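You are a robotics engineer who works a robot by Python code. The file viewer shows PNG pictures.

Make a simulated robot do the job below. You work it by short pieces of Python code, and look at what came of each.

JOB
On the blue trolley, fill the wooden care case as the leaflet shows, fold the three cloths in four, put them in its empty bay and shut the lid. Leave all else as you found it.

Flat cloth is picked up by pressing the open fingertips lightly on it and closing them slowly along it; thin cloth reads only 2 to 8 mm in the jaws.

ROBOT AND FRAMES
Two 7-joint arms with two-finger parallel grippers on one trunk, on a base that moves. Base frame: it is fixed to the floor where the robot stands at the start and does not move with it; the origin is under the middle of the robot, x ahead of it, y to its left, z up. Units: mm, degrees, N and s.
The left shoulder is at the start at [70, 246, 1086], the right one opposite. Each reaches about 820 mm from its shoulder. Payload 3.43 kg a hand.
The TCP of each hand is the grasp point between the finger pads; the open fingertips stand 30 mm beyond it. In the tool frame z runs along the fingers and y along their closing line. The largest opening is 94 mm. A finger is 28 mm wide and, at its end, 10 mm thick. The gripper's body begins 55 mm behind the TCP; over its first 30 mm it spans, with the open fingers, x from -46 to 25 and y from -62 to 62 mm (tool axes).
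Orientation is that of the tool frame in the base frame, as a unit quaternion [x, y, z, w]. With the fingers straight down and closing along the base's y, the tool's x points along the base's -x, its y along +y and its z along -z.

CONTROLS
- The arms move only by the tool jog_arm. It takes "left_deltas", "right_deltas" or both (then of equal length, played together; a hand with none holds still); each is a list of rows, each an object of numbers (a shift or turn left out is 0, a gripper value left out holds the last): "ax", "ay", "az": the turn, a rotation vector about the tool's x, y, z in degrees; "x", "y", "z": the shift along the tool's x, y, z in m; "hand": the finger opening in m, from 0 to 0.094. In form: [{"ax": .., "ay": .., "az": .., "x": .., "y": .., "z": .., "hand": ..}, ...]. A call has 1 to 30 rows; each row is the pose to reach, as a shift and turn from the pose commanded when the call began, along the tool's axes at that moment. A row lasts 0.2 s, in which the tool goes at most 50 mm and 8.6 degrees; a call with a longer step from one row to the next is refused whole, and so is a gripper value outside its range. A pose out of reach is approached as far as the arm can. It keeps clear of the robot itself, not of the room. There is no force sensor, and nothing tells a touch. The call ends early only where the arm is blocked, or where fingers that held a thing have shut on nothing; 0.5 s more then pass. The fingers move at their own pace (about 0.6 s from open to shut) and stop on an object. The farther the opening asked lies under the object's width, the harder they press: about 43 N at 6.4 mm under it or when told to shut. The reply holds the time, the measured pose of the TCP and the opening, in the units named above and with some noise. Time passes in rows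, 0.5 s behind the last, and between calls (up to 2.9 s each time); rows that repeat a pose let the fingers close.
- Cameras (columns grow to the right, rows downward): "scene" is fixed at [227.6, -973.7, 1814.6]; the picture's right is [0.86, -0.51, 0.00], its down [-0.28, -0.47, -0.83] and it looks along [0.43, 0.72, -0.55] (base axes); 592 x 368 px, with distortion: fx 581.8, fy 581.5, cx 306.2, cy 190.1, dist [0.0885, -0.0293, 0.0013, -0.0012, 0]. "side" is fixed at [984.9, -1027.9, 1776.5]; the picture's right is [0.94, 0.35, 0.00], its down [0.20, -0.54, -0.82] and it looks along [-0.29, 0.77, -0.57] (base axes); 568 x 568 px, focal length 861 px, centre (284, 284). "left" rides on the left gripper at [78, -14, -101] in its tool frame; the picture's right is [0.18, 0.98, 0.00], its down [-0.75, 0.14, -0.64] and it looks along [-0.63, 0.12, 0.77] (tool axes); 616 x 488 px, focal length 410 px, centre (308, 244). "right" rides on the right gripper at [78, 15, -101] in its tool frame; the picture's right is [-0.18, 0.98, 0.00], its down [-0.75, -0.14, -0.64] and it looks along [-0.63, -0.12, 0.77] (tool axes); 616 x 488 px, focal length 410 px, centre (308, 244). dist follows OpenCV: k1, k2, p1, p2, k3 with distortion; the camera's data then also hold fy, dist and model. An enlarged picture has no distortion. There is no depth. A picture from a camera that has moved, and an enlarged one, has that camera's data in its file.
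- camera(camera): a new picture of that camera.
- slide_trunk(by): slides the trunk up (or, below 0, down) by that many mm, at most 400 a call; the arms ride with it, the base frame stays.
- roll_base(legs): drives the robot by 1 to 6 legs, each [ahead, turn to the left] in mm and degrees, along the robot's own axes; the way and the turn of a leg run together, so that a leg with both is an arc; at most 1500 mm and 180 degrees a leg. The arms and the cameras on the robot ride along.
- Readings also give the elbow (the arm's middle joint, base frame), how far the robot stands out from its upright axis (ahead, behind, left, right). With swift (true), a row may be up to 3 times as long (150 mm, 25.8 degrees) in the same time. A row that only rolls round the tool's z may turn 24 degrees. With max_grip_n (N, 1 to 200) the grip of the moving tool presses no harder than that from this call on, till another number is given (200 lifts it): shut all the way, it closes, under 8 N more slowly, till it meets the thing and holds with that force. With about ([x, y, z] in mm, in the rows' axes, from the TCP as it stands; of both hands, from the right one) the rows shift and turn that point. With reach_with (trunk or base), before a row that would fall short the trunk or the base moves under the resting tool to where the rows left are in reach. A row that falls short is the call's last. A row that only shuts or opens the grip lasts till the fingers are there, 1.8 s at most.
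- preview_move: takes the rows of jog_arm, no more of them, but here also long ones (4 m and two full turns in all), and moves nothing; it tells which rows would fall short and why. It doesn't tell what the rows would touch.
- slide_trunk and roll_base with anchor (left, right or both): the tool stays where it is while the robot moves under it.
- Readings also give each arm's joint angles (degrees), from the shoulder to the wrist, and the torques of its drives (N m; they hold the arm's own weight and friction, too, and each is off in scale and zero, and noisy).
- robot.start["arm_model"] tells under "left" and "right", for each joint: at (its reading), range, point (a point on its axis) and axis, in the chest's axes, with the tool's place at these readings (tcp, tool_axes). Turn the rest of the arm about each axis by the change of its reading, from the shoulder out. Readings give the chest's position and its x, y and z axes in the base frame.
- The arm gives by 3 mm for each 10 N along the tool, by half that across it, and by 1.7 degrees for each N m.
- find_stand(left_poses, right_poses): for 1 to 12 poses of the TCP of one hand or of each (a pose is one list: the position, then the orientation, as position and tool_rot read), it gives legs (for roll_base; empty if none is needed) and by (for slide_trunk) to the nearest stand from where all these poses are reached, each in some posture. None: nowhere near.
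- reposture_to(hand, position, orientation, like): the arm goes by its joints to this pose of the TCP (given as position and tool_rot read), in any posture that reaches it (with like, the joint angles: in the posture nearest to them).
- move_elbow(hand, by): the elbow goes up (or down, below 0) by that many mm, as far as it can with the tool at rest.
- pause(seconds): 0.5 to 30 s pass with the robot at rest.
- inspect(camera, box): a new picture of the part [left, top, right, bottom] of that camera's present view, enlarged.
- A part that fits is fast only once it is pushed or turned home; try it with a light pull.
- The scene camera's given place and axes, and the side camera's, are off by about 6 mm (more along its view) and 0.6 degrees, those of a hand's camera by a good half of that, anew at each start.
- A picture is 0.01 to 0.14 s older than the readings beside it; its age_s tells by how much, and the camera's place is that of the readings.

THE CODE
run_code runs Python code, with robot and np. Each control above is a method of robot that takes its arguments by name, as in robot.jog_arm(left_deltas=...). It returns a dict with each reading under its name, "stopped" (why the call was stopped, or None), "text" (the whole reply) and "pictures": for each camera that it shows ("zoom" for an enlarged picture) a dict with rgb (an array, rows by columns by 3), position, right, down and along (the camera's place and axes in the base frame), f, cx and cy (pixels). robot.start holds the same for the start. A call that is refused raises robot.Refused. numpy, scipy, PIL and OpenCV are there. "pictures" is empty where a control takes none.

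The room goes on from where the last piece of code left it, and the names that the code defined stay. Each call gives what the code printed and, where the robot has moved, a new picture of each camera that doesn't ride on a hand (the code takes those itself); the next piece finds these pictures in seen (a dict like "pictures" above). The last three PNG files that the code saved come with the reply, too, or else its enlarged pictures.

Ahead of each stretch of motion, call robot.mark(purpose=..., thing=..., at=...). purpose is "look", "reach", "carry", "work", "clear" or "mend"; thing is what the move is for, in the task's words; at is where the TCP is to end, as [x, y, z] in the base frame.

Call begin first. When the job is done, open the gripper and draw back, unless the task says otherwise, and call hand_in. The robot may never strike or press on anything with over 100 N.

Request:
begin()

```text
The code runs in /workdir/runs/start0.
time: 0.0
left_position: [457.5, 147.7, 1045.9]
left_tool_rot: [-0.001, 1.0, 0.0, -0.001]
left_width: 94.0
left_joint angles: [157.2, 22.3, 33.8, 105.3, -8.9, -82.5, 63.3]
left_joint torques: [11.76, -1.22, 4.94, -6.72, 0.05, 0.09, 0.02]
left_elbow: [199.0, 341.0, 1329.0]
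right_position: [406.6, -319.2, 1068.1]
right_tool_rot: [-0.002, 1.0, 0.0, 0.0]
right_width: 94.0
right_joint angles: [150.8, 70.8, 52.5, 115.5, -20.1, -126.7, 85.7]
right_joint torques: [8.68, -7.12, 7.19, -3.01, 0.04, -0.01, 0.06]
right_elbow: [143.0, -512.0, 1179.0]
trunk travel left (down, up): [-666.0, 174.0]
robot x, y, heading: [4.2, 1.2, -0.4]
stands out: [520.0, 270.0, 410.0, 590.0]
chest position: [0.1, -0.1, 1085.6]
chest axes: [[1.0, 0.0, -0.0001], [0.0, 1.0, 0.0001], [0.0001, -0.0001, 1.0]]
at 0 s; pictures: scene, side
```

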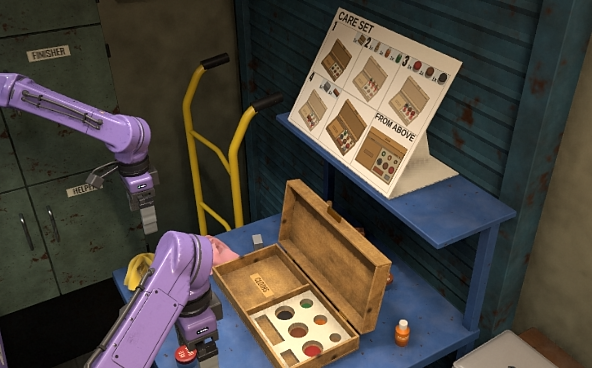

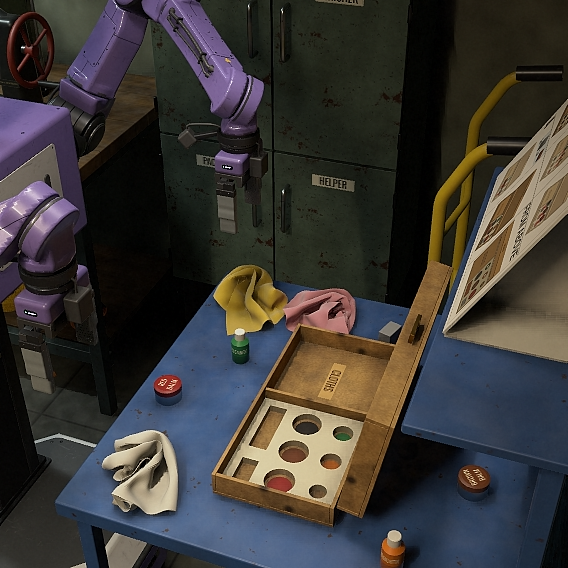

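```python
from PIL import Image
import os
print(robot.start.keys())
def save(p,name):
    Image.fromarray(np.asarray(p['rgb']).astype(np.uint8)).save(name)
r=robot.inspect(camera='scene',box=[280,0,470,200])
print(r.keys(), r['pictures'].keys())
p=r['pictures']['zoom']; print({k:v for k,v in p.items() if k!='rgb'}, p['rgb'].shape)
save(p,'z1.png')
r=robot.inspect(camera='scene',box=[320,0,420,100]); save(r['pictures']['zoom'],'z2.png')
r=robot.inspect(camera='scene',box=[375,30,465,130]); save(r['pictures']['zoom'],'z3.png')
```

```text
dict_keys(['stopped', 'text', 'time', 'left_position', 'left_tool_rot', 'left_width', 'left_joint angles', 'left_joint torques', 'left_elbow', 'right_position', 'right_tool_rot', 'right_width', 'right_joint angles', 'right_joint torques', 'right_elbow', 'trunk travel left (down, up)', 'robot x, y, heading', 'stands out', 'chest position', 'chest axes', 'pictures', 'arm_model'])
dict_keys(['stopped', 'text', '1.88 times; it has an f, cx and cy of its own', 'pictures']) dict_keys(['zoom'])
{'position': array([ 227.6, -973.7, 1814.6]), 'right': array([ 0.8582, -0.5132,  0.    ]), 'down': array([-0.283 , -0.4732, -0.8343]), 'along': array([ 0.4282,  0.716 , -0.5513]), 'f': 1093.4, 'cx': 167.4, 'cy': 354.5, 'age_s': 0.104} (373, 592, 3)
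at 0 s; pictures: z1.png, z2.png, z3.png
```

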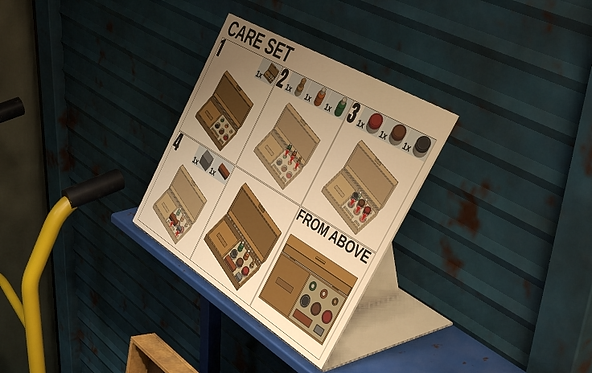

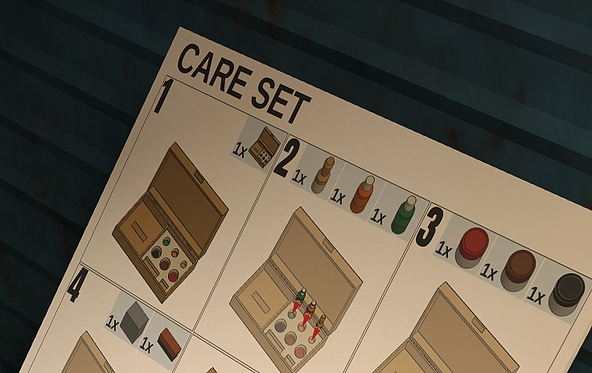

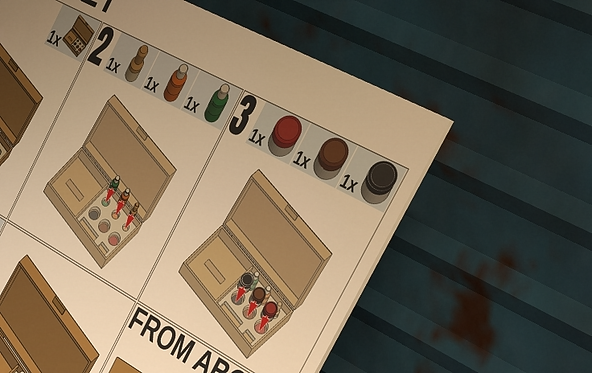

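```python
def zoom(cam,box,name=None):
    r=robot.inspect(camera=cam,box=box); p=r['pictures']['zoom']
    if name: save(p,name)
    return p
zoom('scene',[345,125,415,195],'z1.png')
zoom('scene',[290,75,375,160],'z2.png')
zoom('scene',[352,35,402,105],'z3.png')
```

```text
at 0 s; pictures: z1.png, z2.png, z3.png
```

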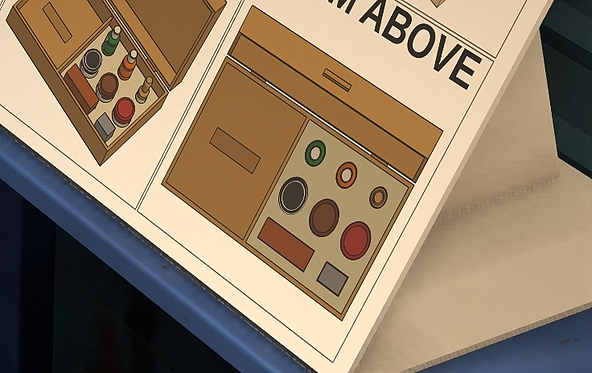

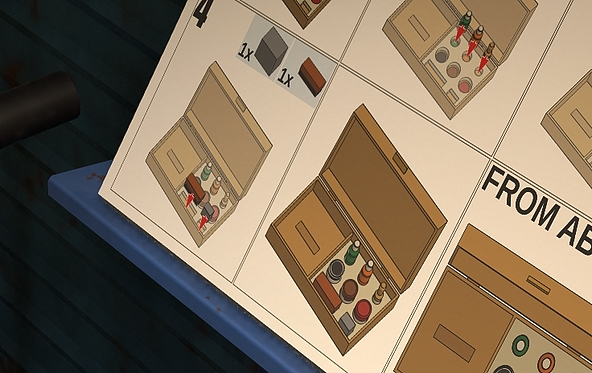

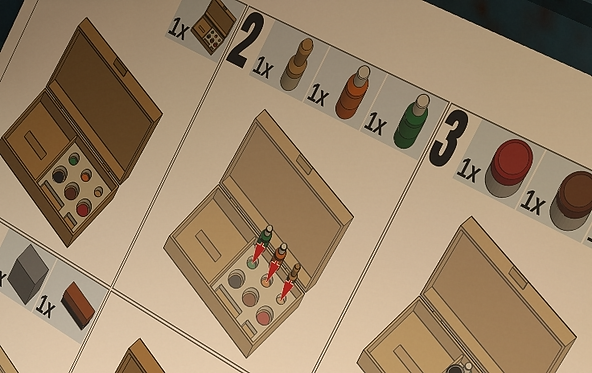

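```python
zoom('side',[190,310,420,540],'z1.png')
zoom('side',[180,240,420,400],'z2.png')
zoom('side',[340,400,568,568],'z3.png')
```

```text
at 0 s; pictures: z1.png, z2.png, z3.png
```

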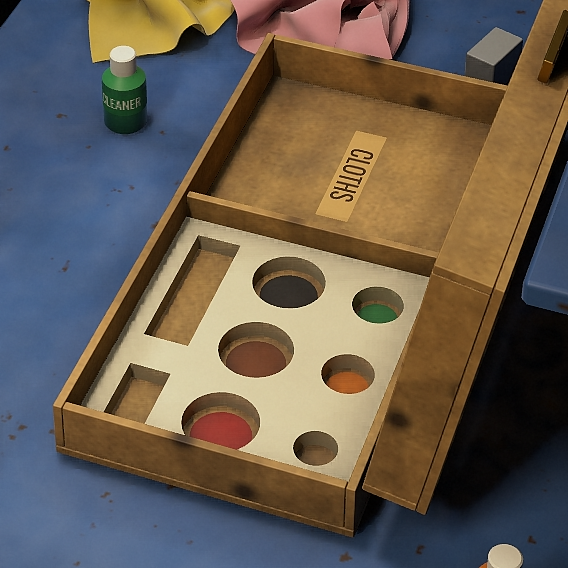

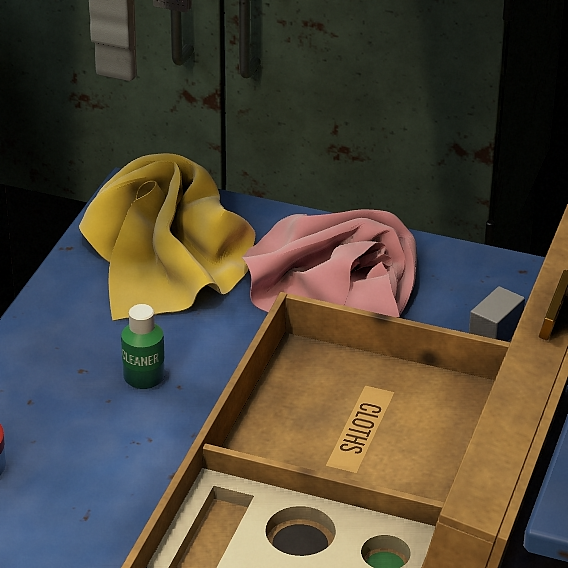

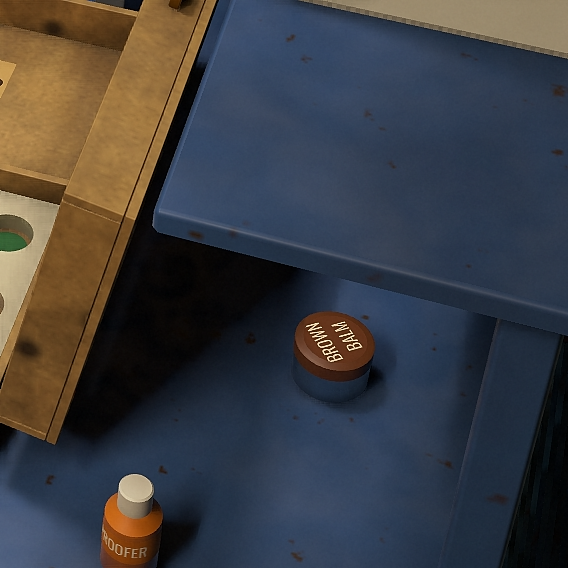

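```python
pl=robot.camera(camera='left')['pictures']['left']; save(pl,'l.png')
pr=robot.camera(camera='right')['pictures']['right']; save(pr,'r.png')
print({k:v for k,v in pl.items() if k!='rgb'})
print({k:v for k,v in pr.items() if k!='rgb'})
zoom('scene',[190,160,440,368],'z3.png')
print(robot.start['arm_model'])
for c in ['scene','side']: print({k:v for k,v in robot.start['pictures'][c].items() if k!='rgb'})
```

```text
{'position': array([ 379.8,  133.3, 1146.6]), 'right': array([-0.1844,  0.9828, -0.0011]), 'down': array([0.7546, 0.1422, 0.6405]), 'along': array([ 0.6298,  0.1173, -0.7679]), 'f': 410.0, 'cx': 308.0, 'cy': 244.0, 'age_s': 0.114}
{'position': array([ 329.2, -304. , 1169.1]), 'right': array([1.818e-01, 9.833e-01, 3.000e-04]), 'down': array([ 0.7541, -0.1396,  0.6418]), 'along': array([ 0.6312, -0.1165, -0.7668]), 'f': 410.0, 'cx': 308.0, 'cy': 244.0, 'age_s': 0.122}
{'left': {'at': [157.23, 22.31, 33.83, 105.34, -8.91, -82.53, 63.28], 'range': [[-66.0, 170.0], [-23.0, 147.0], [-147.0, 147.0], [2.0, 144.0], [-164.0, 164.0], [-164.0, 164.0], [-172.0, 172.0]], 'point': [[69.8, 177.2, 0.1], [69.8, 246.4, 0.0], [100.9, 279.4, 74.1], [198.6, 341.1, 243.3], [292.9, 284.0, 229.5], [457.3, 148.2, 150.4], [457.3, 148.1, 95.4]], 'axis': [[0.0, -1.0, 0.0001], [-0.9221, 0.0001, 0.387], [-0.358, -0.3798, -0.853], [0.3914, 0.7684, -0.5064], [-0.7229, 0.5972, 0.3475], [-0.7728, -0.3895, 0.5012], [0.0007, 0.0011, 1.0]], 'slides': [False, False, False, False, False, False, False], 'tcp': [457.2, 148.0, -39.6], 'tool_axes': [[-1.0, -0.001, 0.0007], [-0.001, 1.0, -0.0011], [-0.0007, -0.0011, -1.0]]}, 'right': {'at': [150.83, 70.8, 52.5, 115.49, -20.13, -126.75, 85.69], 'range': [[-66.0, 170.0], [-23.0, 147.0], [-147.0, 147.0], [2.0, 144.0], [-164.0, 164.0], [-164.0, 164.0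], [-172.0, 172.0]], 'point': [[69.8, -176.9, 0.1], [69.8, -246.1, 0.1], [83.8, -328.2, 25.1], [142.8, -511.8, 93.9], [237.8, -465.0, 127.5], [406.2, -319.0, 172.8], [406.3, -319.0, 117.8]], 'axis': [[0.0, -1.0, 0.0001], [0.8732, -0.0001, -0.4873], [0.1603, -0.9443, 0.2874], [-0.4126, 0.2004, 0.8886], [0.7404, 0.642, 0.1991], [0.8639, -0.0623, -0.4997], [0.0005, 0.0004, -1.0]], 'slides': [False, False, False, False, False, False, False], 'tcp': [406.3, -319.0, -17.2], 'tool_axes': [[-1.0, -0.0029, -0.0005], [-0.0029, 1.0, 0.0004], [0.0005, 0.0004, -1.0]]}}
{'position': array([ 227.6, -973.7, 1814.6]), 'right': array([ 0.8582, -0.5132,  0.    ]), 'down': array([-0.283 , -0.4732, -0.8343]), 'along': array([ 0.4282,  0.716 , -0.5513]), 'f': 581.8, 'cx': 306.2, 'cy': 190.1, 'fy': 581.5, 'dist': array([ 0.0885, -0.0293,  0.0013, -0.0012,  0.    ]), 'model': 'radial', 'age_s': 0.104}
{'position': array([  984.9, -1027.9,  1776.5]), 'right': array([0.9354, 0.3536, 0.    ]), 'down': array([ 0.2023, -0.535 , -0.8203]), 'along': array([-0.2901,  0.7673, -0.572 ]), 'f': 860.7, 'cx': 284.0, 'cy': 284.0, 'age_s': 0.101}
at 0 s; pictures: l.png, r.png, z3.png
```

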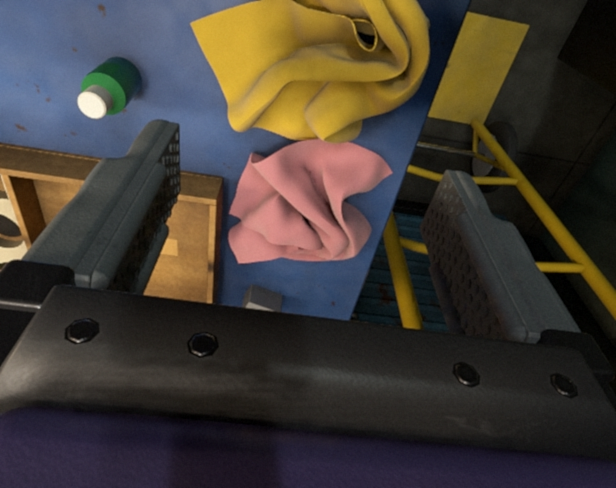

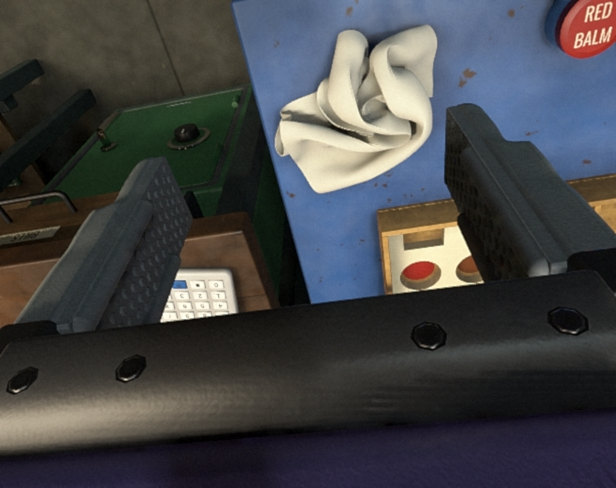

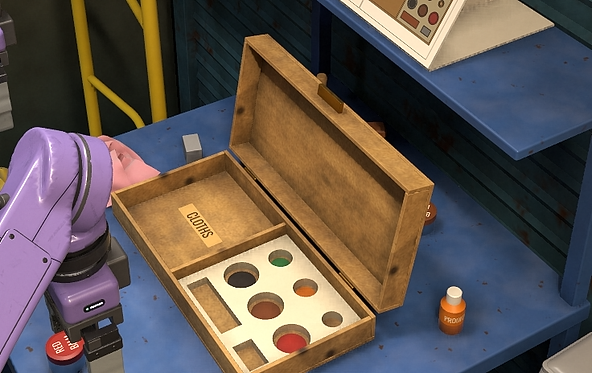

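```python
zoom('scene',[305,185,405,285],'z1.png')
zoom('side',[380,380,500,500],'z2.png')
zoom('side',[40,350,250,560],'z3.png')
```

```text
at 0 s; pictures: z1.png, z2.png, z3.png
```

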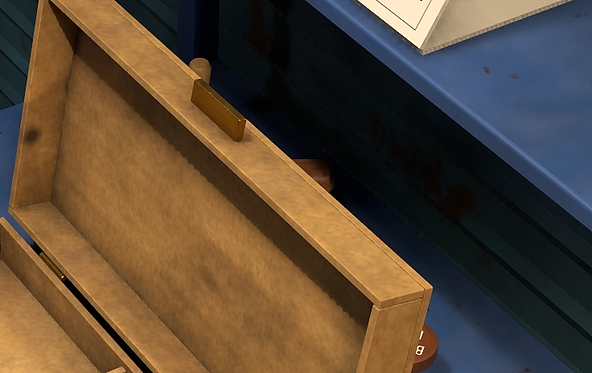

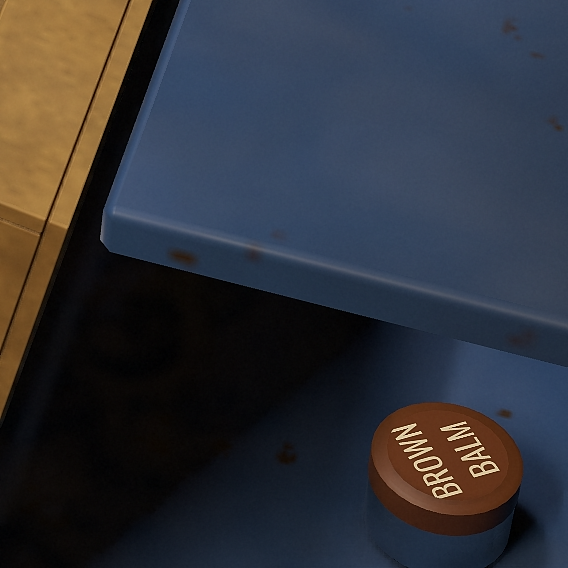

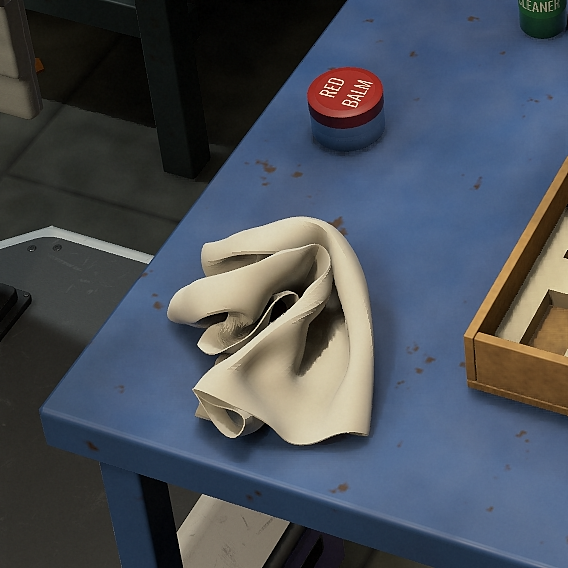

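```python
import cv2
from scipy.spatial.transform import Rotation as Rot
from scipy.optimize import least_squares
np.set_printoptions(precision=1,suppress=True)
def camR(p):
    R=np.stack([p['right'],p['down'],p['along']],1)
    U,S,Vt=np.linalg.svd(R); return U@Vt
def ray(p,u,v):
    if p.get('dist') is not None:
        K=np.array([[p['f'],0,p['cx']],[0,p.get('fy',p['f']),p['cy']],[0,0,1.]])
        x,y=cv2.undistortPoints(np.array([[[u,v]]],float),K,np.array(p['dist'],float))[0,0]
    else: x,y=(u-p['cx'])/p['f'],(v-p['cy'])/p['f']
    d=camR(p)@np.array([x,y,1.]); return np.array(p['position'],float),d/np.linalg.norm(d)
def onz(p,u,v,z):
    o,d=ray(p,u,v); return o+d*(z-o[2])/d[2]
def proj(p,X):
    X=np.atleast_2d(np.array(X,float)); c=(X-p['position'])@camR(p)
    x=c[:,0]/c[:,2];y=c[:,1]/c[:,2]
    if p.get('dist') is not None:
        k1,k2,p1,p2,k3=p['dist']; r2=x*x+y*y; k=1+k1*r2+k2*r2*r2+k3*r2**3
        x,y=x*k+2*p1*x*y+p2*(r2+2*x*x), y*k+p1*(r2+2*y*y)+2*p2*x*y
    return np.stack([p['f']*x+p['cx'],p.get('fy',p['f'])*y+p['cy']],1)
def tri(*obs):
    A=np.zeros((3,3));b=np.zeros(3);L=[]
    for p,u,v in obs:
        o,d=ray(p,u,v);M=np.eye(3)-np.outer(d,d);A+=M;b+=M@o;L.append((o,M))
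    X=np.linalg.solve(A,b); return X,[round(float(np.linalg.norm(M@(X-o))),1) for o,M in L]
def up(p,name,box=None,s=2,grid=0):
    im=np.asarray(p['rgb']).astype(np.uint8)
    if box is None: box=[0,0,im.shape[1],im.shape[0]]
    c=cv2.resize(im[box[1]:box[3],box[0]:box[2]],None,fx=s,fy=s,interpolation=cv2.INTER_CUBIC)
    if grid:
        for u in range((box[0]//grid+1)*grid,box[2],grid):
            x=int((u-box[0]+.5)*s);cv2.line(c,(x,0),(x,8),(255,255,0),1);cv2.putText(c,str(u),(x-10,20),0,.35,(255,255,0),1)
        for v in range((box[1]//grid+1)*grid,box[3],grid):
            y=int((v-box[1]+.5)*s);cv2.line(c,(0,y),(8,y),(255,255,0),1);cv2.putText(c,str(v),(10,y+4),0,.35,(255,255,0),1)
    Image.fromarray(c).save(name)
S0=zoom('side',[190,250,470,530],'z1.png')
C0=zoom('scene',[200,165,420,368],'z2.png')
print(S0['rgb'].shape,C0['rgb'].shape)
up(S0,'z1.png',s=2); up(C0,'z2.png',s=2)
```

```text
(568, 568, 3) (373, 592, 3)
at 0 s; pictures: z1.png, z2.png
```

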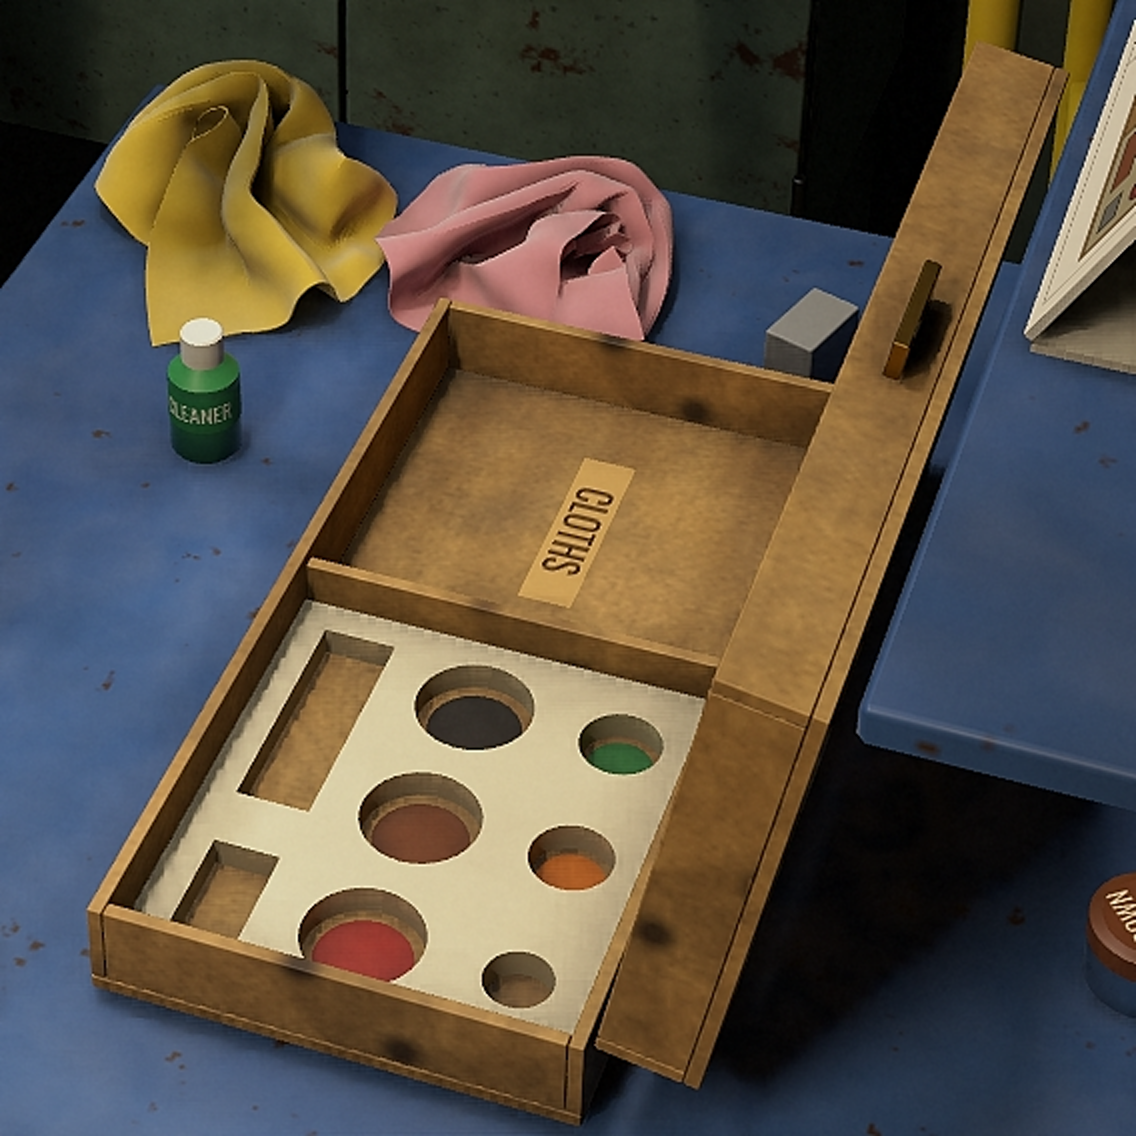

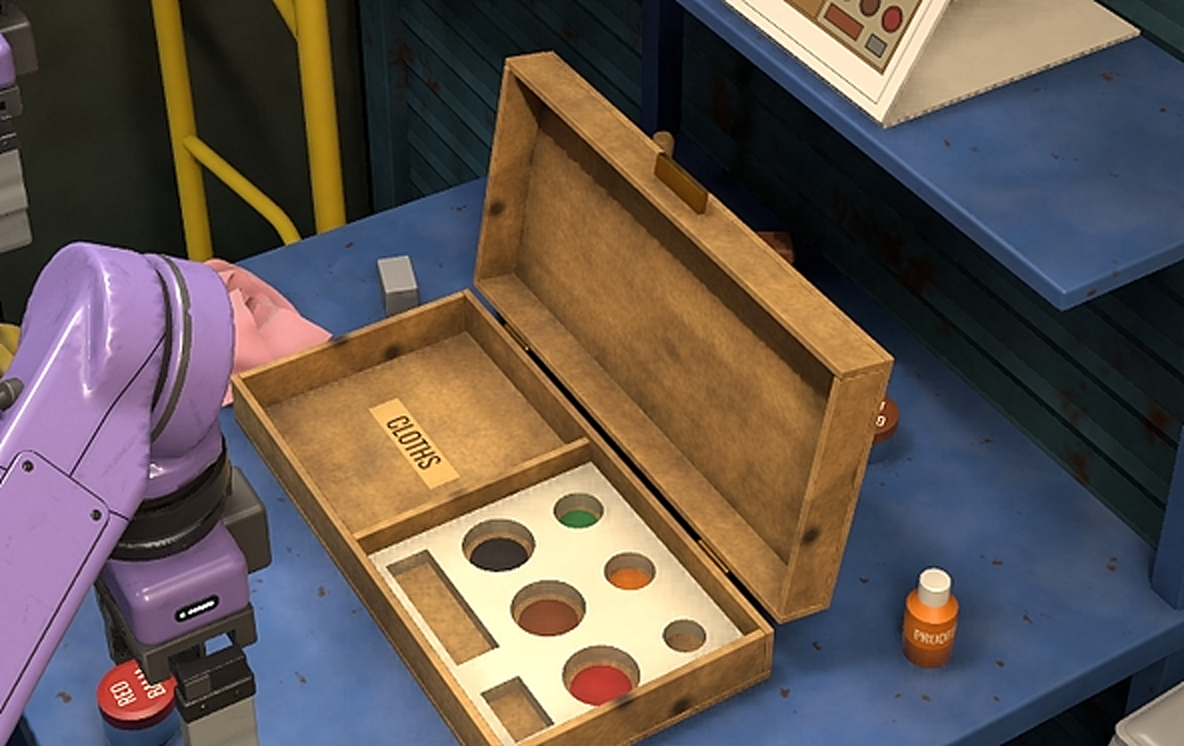

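```python
def h(x,y,s=2,box=(0,0)): return ((x+.5)/s-.5+box[0],(y+.5)/s-.5+box[1])
pts={
'case FL top':((441,298),(232,375)),
'case BR top':((586,1041),(773,629)),
'case BR bot':((583,1122),(770,676)),
'black':((475,707),(499,545)),
'brown':((421,817),(548,607)),
'red':((363,936),(601,677)),
'green':((621,744),(578,511)),
'orange':((572,857),(630,571)),
'tan':((519,979),(684,635)),
'slot1 a':((326,631),(388,566)),
'slot1 b':((394,647),(428,549)),
'slot1 c':((310,811),(498,647)),
'slot1 d':((238,793),(456,665)),
'slot2 a':((216,840),(481,693)),
'slot2 b':((279,856),(518,677)),
'lid L top in':((976,43),(505,58)),
'lid L top out':((1069,73),(553,51)),
'lid R top in':((711,680),(836,376)),
'lid R top out':((830,716),(893,358)),
'lid R bot in':((597,1048),(779,623)),
'lid R bot out':((698,1088),(829,607)),
'shelf corner':((862,712),(1063,294)),
'leaflet corner':((1027,335),(884,124)),
'gray top a':((817,289),(378,260)),
'gray top b':((857,307),(408,256)),
'gray top c':((810,349),(416,288)),
'gray top d':((766,331),(386,293)),
'divider front':((309,562),(355,538)),
'cloths label a':((586,459),(370,408)),
'cloths label c':((570,606),(458,477)),
}
T={}
for k,(a,b) in pts.items():
    X,e=tri((S0,*h(*a)),(C0,*h(*b)));T[k]=X;print(k,X,e)
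```

```text
case FL top [591.   83.5 869.5] [1.9, 1.9]
case BR top [ 772.8 -280.   867.9] [3.9, 3.9]
case BR bot [ 773.2 -279.9  827.5] [3.8, 3.8]
black [ 678.9 -121.9  845.7] [2.7, 2.7]
brown [ 679.3 -181.7  845.3] [2.5, 2.5]
red [ 679.4 -242.   843.7] [3.3, 3.3]
green [ 736.3 -121.3  845.7] [2.9, 2.9]
orange [ 737.  -182.   845.9] [2.9, 2.9]
tan [ 737.4 -241.8  845.2] [2.7, 2.7]
slot1 a [ 611.4 -103.5  846.6] [2.5, 2.5]
slot1 b [ 639.2 -103.   846.6] [2.8, 2.8]
slot1 c [ 639.4 -191.2  842.7] [2.8, 2.8]
slot1 d [ 611.3 -191.6  843. ] [2.2, 2.2]
slot2 a [ 613.5 -217.9  844.3] [2.7, 2.7]
slot2 b [ 637.8 -217.8  844.3] [3.3, 3.3]
lid L top in [ 804.2   85.5 1048.2] [1.5, 1.5]
lid L top out [ 840.3   84.5 1043.1] [2.0, 2.0]
lid R top in [ 806.1 -278.1 1042.6] [2.4, 2.4]
lid R top out [ 843.2 -280.2 1041.6] [3.1, 3.1]
lid R bot in [ 777.3 -280.4  868.8] [2.5, 2.5]
lid R bot out [ 812.5 -281.7  864.6] [2.9, 2.9]
shelf corner [ 869.1 -372.6 1137.9] [1.8, 1.8]
leaflet corner [ 877.2 -215.1 1147. ] [2.7, 2.7]
gray top a [736.1 159.4 858.5] [2.6, 2.6]
gray top b [755.9 150.5 860.3] [2.8, 2.8]
gray top c [744.4 115.9 859.6] [3.0, 3.0]
gray top d [723.7 121.7 859.3] [2.8, 2.8]
divider front [598.  -87.1 863.7] [2.8, 2.8]
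cloths label a [670.3  41.7 836.5] [2.3, 2.3]
cloths label c [691.3 -44.1 833.9] [3.0, 3.0]
at 0 s; pictures: none, as the robot has not moved
```

```python
def ortho(p,z,xr=(300,1100),yr=(-550,400),s=1.0,grid=50,name=None):
    # picture: up = +x, left = +y
    xs=np.arange(xr[1],xr[0],-1/s); ys=np.arange(yr[1],yr[0],-1/s)
    Y,X=np.meshgrid(ys,xs); P=np.stack([X.ravel(),Y.ravel(),np.full(X.size,z)],1)
    uv=proj(p,P).astype(np.float32)
    bad=((P-p['position'])@p['along'])<10; uv[bad]=-100
    im=cv2.remap(np.asarray(p['rgb']).astype(np.uint8),uv[:,0].reshape(X.shape),uv[:,1].reshape(X.shape),cv2.INTER_CUBIC)
    if grid:
        ov=im.copy()
        for x in range(int(np.ceil(xr[0]/grid))*grid,xr[1],grid):
            r=int(round((xr[1]-x)*s));cv2.line(ov,(0,r),(im.shape[1],r),(255,255,255),1)
        for y in range(int(np.ceil(yr[0]/grid))*grid,yr[1],grid):
            c=int(round((yr[1]-y)*s));cv2.line(ov,(c,0),(c,im.shape[0]),(255,255,255),1)
        im=cv2.addWeighted(ov,.25,im,.75,0)
        for x in range(int(np.ceil(xr[0]/grid))*grid,xr[1],grid):
            r=int(round((xr[1]-x)*s));cv2.putText(im,str(x),(2,r-2),0,.4,(0,255,255),1)
        for y in range(int(np.ceil(yr[0]/grid))*grid,yr[1],grid):
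            c=int(round((yr[1]-y)*s));cv2.putText(im,str(y),(c+2,12),0,.4,(0,255,255),1)
    if name: Image.fromarray(im).save(name)
    return im
side0=robot.camera(camera='side')['pictures']['side']; scene0=robot.camera(camera='scene')['pictures']['scene']
ortho(side0,826,name='z1.png');ortho(scene0,826,name='z2.png')
a=ortho(pl,826);b=ortho(pr,826)
a[:,500:]=b[:,500:];Image.fromarray(a).save('z3.png')
```

```text
at 0 s; pictures: z1.png, z2.png, z3.png
```

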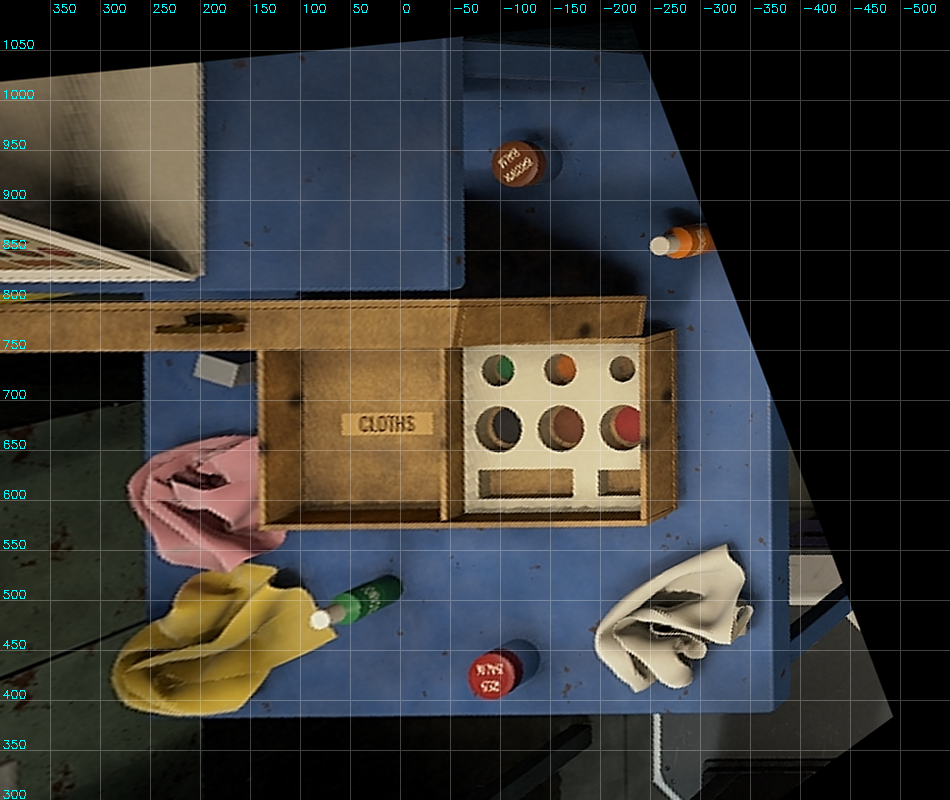

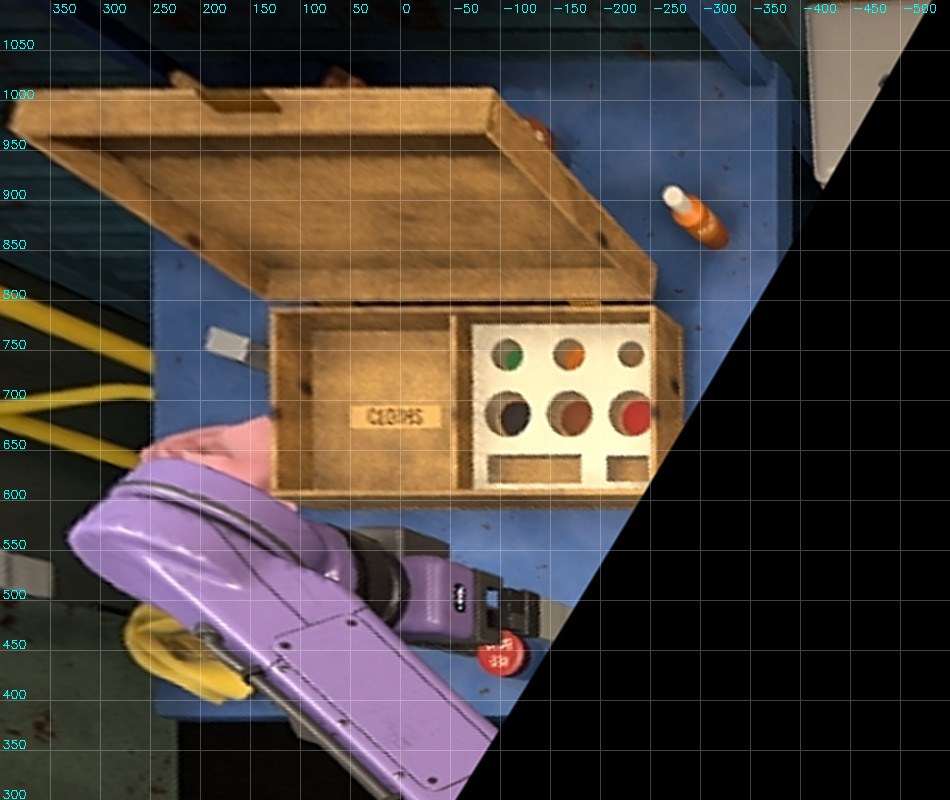

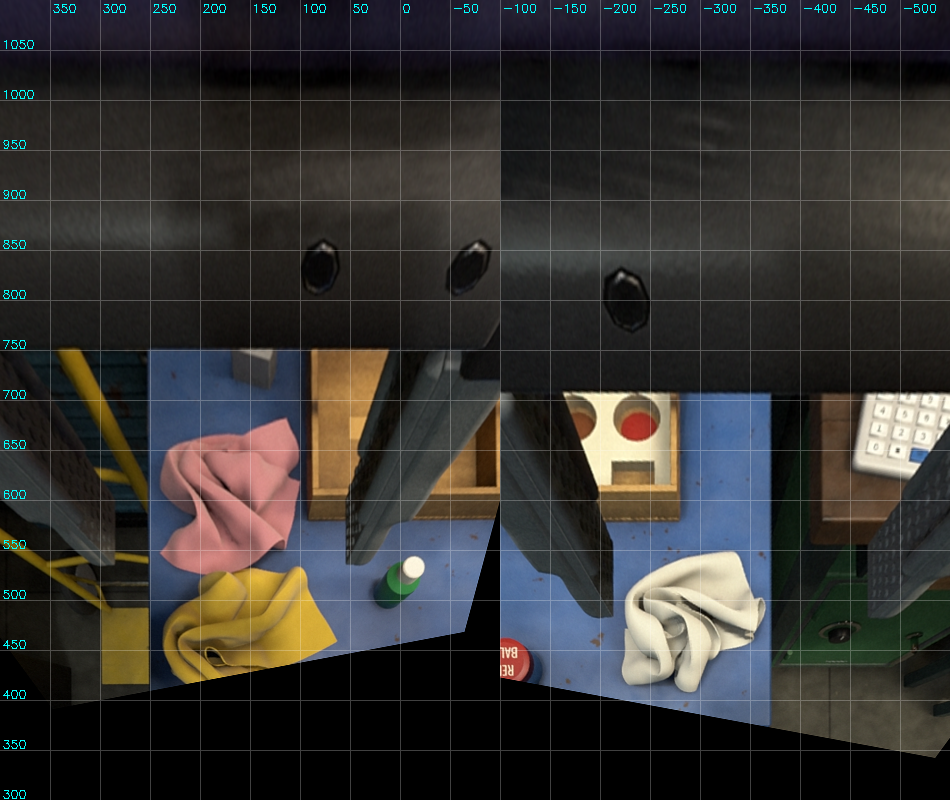

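```python
B0=zoom('side',[0,330,238,568],'z1.png')
zoom('scene',[380,150,592,368],'z2.png')
H0=zoom('side',[368,40,568,300],'z3.png')
```

```text
at 0 s; pictures: z1.png, z2.png, z3.png
```

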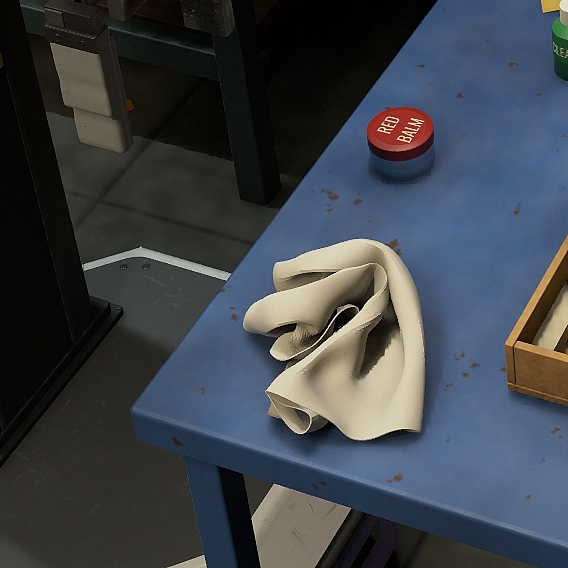

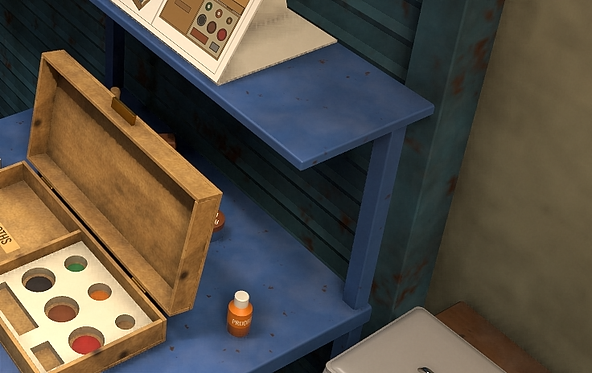

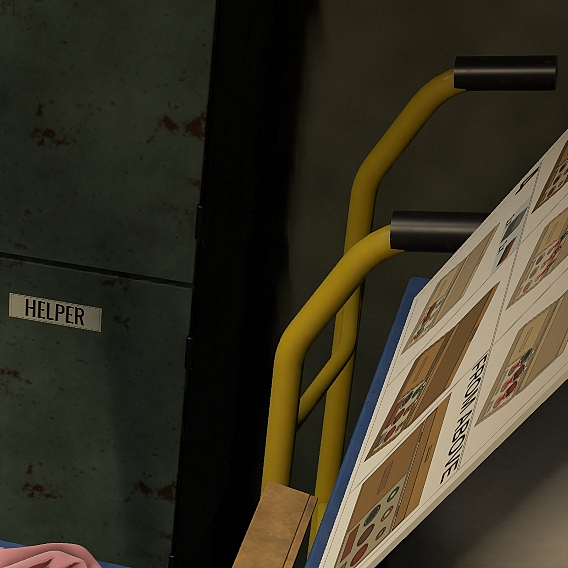

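```python
for z in (150,200,250,300):
    print(z,[onz(B0,u,v,z) for u,v in [(140,248),(230,275),(82,268),(123,308),(0,465),(205,557),(262,510),(275,485),(352,508),(322,568)]])
print('handle1',tri((side0,515,73),(scene0,205,65)),tri((side0,562,73),(scene0,229,58)))
print('handle2',tri((side0,487,147),(scene0,255,106)))
print('bend1',tri((side0,474,130),(scene0,186,103)),'bend2',tri((side0,440,205),(scene0,233,150)))
print('shelf left',tri((side0,499,169),(scene0,277,115)))
print('shelf',onz(scene0,516,211,1138),onz(scene0,437,243,1138))
print('post',onz(scene0,470,331,826),onz(scene0,478,327,826),onz(scene0,461,324,826))
print('orange cap',tri((side0,394,536),(scene0,403,323)))
print('brown top',onz(side0,475,476,858))
D=[0,1,0,0]
for P in ([737,-242,920],[860,-315,880],[737,-121,900]):
    print(P,robot.find_stand(right_poses=[P+D])['text'])
print(robot.find_stand(left_poses=[[740,137,870]+D])['text'])
```

```text
150 [array([-152.1,  295.2,  150. ]), array([-37.4, 294.5, 150. ]), array([-194.6,  246.4,  150. ]), array([-119.3,  211.4,  150. ]), array([-115.2,  -11.5,  150. ]), array([131.7, -34. , 150. ]), array([154.5,  32.5, 150. ]), array([151.2,  63.2, 150. ]), array([234.7,  65.4, 150. ]), array([241.1,  -5.9, 150. ])]
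200 [array([-117.2,  254.5,  200. ]), array([ -6. , 253.8, 200. ]), array([-158.3,  207.2,  200. ]), array([-85.4, 173.3, 200. ]), array([-81.4, -42.7, 200. ]), array([157.9, -64.6, 200. ]), array([180. ,  -0.1, 200. ]), array([176.8,  29.6, 200. ]), array([257.8,  31.8, 200. ]), array([264. , -37.3, 200. ])]
250 [array([-82.2, 213.8, 250. ]), array([ 25.4, 213.2, 250. ]), array([-122.1,  168. ,  250. ]), array([-51.4, 135.2, 250. ]), array([-47.6, -74. , 250. ]), array([184.2, -95.1, 250. ]), array([205.6, -32.7, 250. ]), array([202.5,  -3.9, 250. ]), array([280.8,  -1.9, 250. ]), array([286.8, -68.7, 250. ])]
300 [array([-47.3, 173.2, 300. ]), array([ 56.9, 172.5, 300. ]), array([-85.8, 128.9, 300. ]), array([-17.5,  97.1, 300. ]), array([ -13.8, -105.2,  300. ]), array([ 210.4, -125.7,  300. ]), array([231.1, -65.3, 300. ]), array([228.1, -37.5, 300. ]), array([303.9, -35.5, 300. ]), array([ 309.7, -100.1,  300. ])]
handle1 (array([ 835.6,  644.2, 1150.4]), [1.7, 1.7]) (array([ 922. ,  658.8, 1154.2]), [4.3, 4.3])
handle2 (array([ 839.2,  314.4, 1144.3]), [0.9, 0.9])
bend1 (array([ 769.9,  668.6, 1019.1]), [8.3, 8.3]) bend2 (array([ 771.8,  326. , 1018.8]), [5.3, 5.3])
shelf left (array([ 869.9,  249.2, 1139.1]), [0.4, 0.4])
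shelf [1071.7 -372.7 1138. ] [ 869.5 -371.  1138. ]
post [1016.7 -368.5  826. ] [1040.7 -368.7  826. ] [1014.2 -343.   826. ]
orange cap (array([ 862.9, -313.6,  886.9]), [3.2, 3.2])
brown top [ 939.4 -144.1  858. ]
[737, -242, 920] legs: [[0.0, -18.4], [237.2, 0.0], [0.0, 18.4]]
by: 0.0
[860, -315, 880] legs: [[0.0, -18.4], [237.2, 0.0], [0.0, 33.4]]
by: 0.0
[737, -121, 900] legs: [[0.0, -18.4], [237.2, 0.0], [0.0, 18.4]]
by: 0.0
legs: [[0.0, -18.4], [237.2, 0.0], [0.0, 18.4]]
by: 0.0
at 0 s; pictures: scene, side
```

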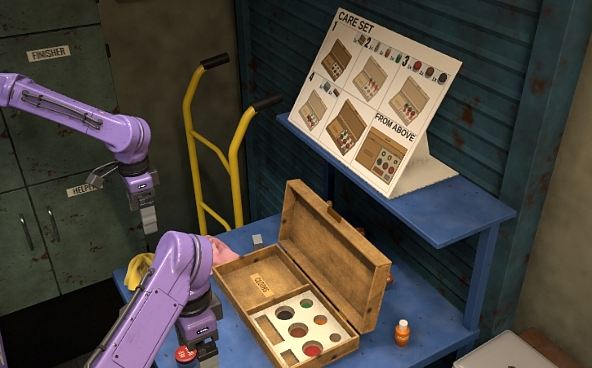

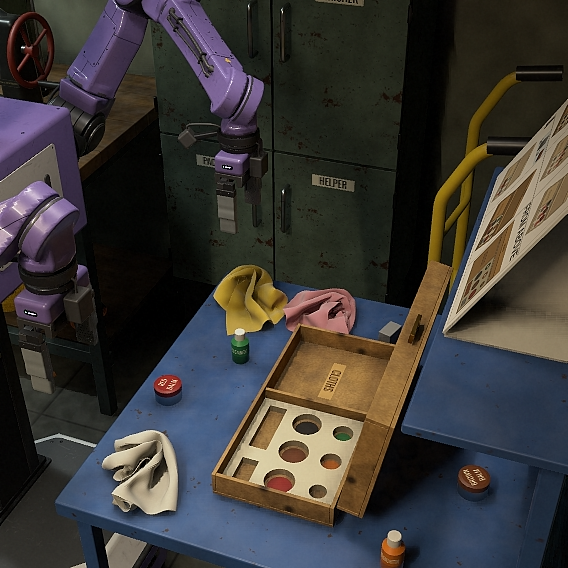

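```python
Z=zoom('scene',[315,190,375,250],'z1.png')
for z in (870,885,900): print('dauber',z,onz(C0,*h(663,137),z))
for z in (845,855,865): print('brush',z,onz(C0,*h(790,235),z),onz(C0,*h(760,235),z))
def ony(p,u,v,y):
    o,d=ray(p,u,v); return o+d*(y-o[1])/d[1]
def onx(p,u,v,x):
    o,d=ray(p,u,v); return o+d*(x-o[0])/d[0]
for y in (140,177): print([ony(side0,u,v,y) for u,v in [(70,118),(82,225),(50,465)]])
zoom('side',[0,60,260,320],'z2.png')
im=zoom('side',[330,250,568,488])
g=(np.clip((im['rgb']/255.)**0.45,0,1)*255).astype(np.uint8);Image.fromarray(g).save('z3.png')
```

```text
dauber 870 [986.2 167.2 870. ]
dauber 885 [974.1 149.1 885. ]
dauber 900 [962.1 131.  900. ]
brush 845 [1017.9   41.3  845. ] [998.7  52.7 845. ]
brush 855 [1009.7   30.8  855. ] [990.8  42.1 855. ]
brush 865 [1001.6   20.3  865. ] [982.8  31.5 865. ]
[array([ 146.7,  140. , 1159. ]), array([136.9, 140. , 941. ]), array([-64.3, 140. , 220.1])]
[array([ 120.1,  177. , 1139.4]), array([110.1, 177. , 914.6]), array([-97.5, 177. , 170.8])]
at 0 s; pictures: z1.png, z2.png, z3.png
```

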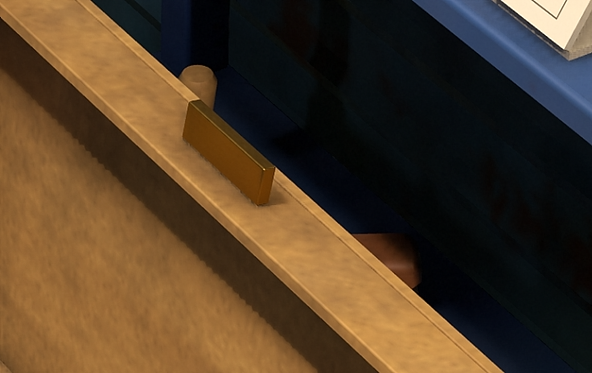

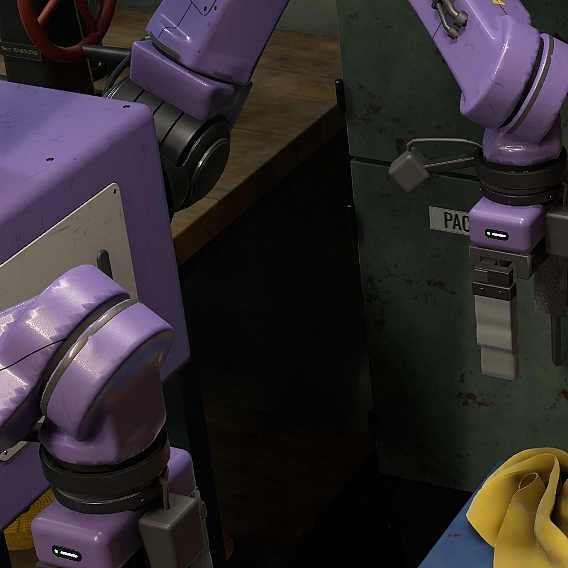

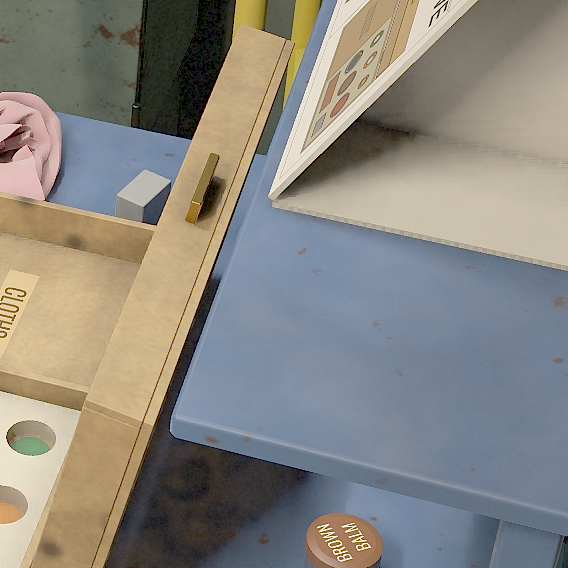

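```python
def Rtool(yaw=0,pitch=0,roll=0,spin=0):
    # fingers down; pitch>0 leans the fingertips forward (+x), roll>0 leans the tips to the left; yaw about z; spin about tool z
    R0=np.diag([-1.,1,-1])
    return Rot.from_euler('z',yaw,degrees=True).as_matrix()@Rot.from_euler('y',-pitch,degrees=True).as_matrix()@Rot.from_euler('x',roll,degrees=True).as_matrix()@R0@Rot.from_euler('z',spin,degrees=True).as_matrix()
def Q(R): return [float(v) for v in Rot.from_matrix(R).as_quat()]
for nm,hand,P,R in [('dauber','left',[974,149,880],Rtool(0,30)),('dauber0','left',[974,149,880],Rtool(0,0)),('brush','left',[990,40,860],Rtool(0,20)),('brown','right',[939,-144,865],Rtool(0,20)),('brown side','right',[939,-144,850],Rtool(70,65)),('far','right',[1100,-144,865],Rtool(0,20)),('cloth','left',[450,150,860],Rtool(0,0))]:
    r=robot.find_stand(**{hand+'_poses':[P+Q(R)]}); print(nm,r['text'].replace('\n',' '))
print([ony(B0,u,v,-360) for u,v in [(185,457),(207,568),(216,468),(235,568)]],[onx(B0,u,v,395) for u,v in [(185,457),(207,568)]])
print([onz(B0,u,v,826) for u,v in [(132,410),(568,545)]])
r=robot.inspect(camera='right',box=[200,150,400,320]); im=r['pictures']['zoom']
g=(np.clip((im['rgb']/255.)**0.5,0,1)*255).astype(np.uint8);Image.fromarray(g).save('z1.png')
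im=zoom('side',[60,480,300,568]);g=(np.clip((im['rgb']/255.)**0.5,0,1)*255).astype(np.uint8);Image.fromarray(g).save('z2.png')
im=zoom('scene',[60,240,200,368]);g=(np.clip((im['rgb']/255.)**0.5,0,1)*255).astype(np.uint8);Image.fromarray(g).save('z3.png')
```

```text
dauber legs: [[0.0, -18.4], [237.2, 0.0], [0.0, -11.6]] by: 0.0
dauber0 legs: [[0.0, -18.4], [237.2, 0.0], [0.0, -41.6]] by: 0.0
brush legs: [[0.0, -18.4], [237.2, 0.0], [0.0, -11.6]] by: 0.0
brown legs: [[0.0, -18.4], [237.2, 0.0], [0.0, 48.4]] by: 0.0
brown side legs: [[0.0, -18.4], [237.2, 0.0], [0.0, 48.4]] by: 0.0
far legs: [[0.0, -18.4], [237.2, 0.0], [0.0, 78.4]] by: 0.0
cloth legs: [] by: 0.0
[array([ 412.1, -360. ,  779.5]), array([ 411.3, -360. ,  672.3]), array([ 433.6, -360. ,  778.7]), array([ 433.2, -360. ,  682.6])] [array([ 395. , -340.1,  749.8]), array([ 395. , -341. ,  640.9])]
[array([ 390.6, -372. ,  826. ]), array([ 670.6, -368.9,  826. ])]
at 0 s; pictures: scene, side, z1.png, z2.png, z3.png
```

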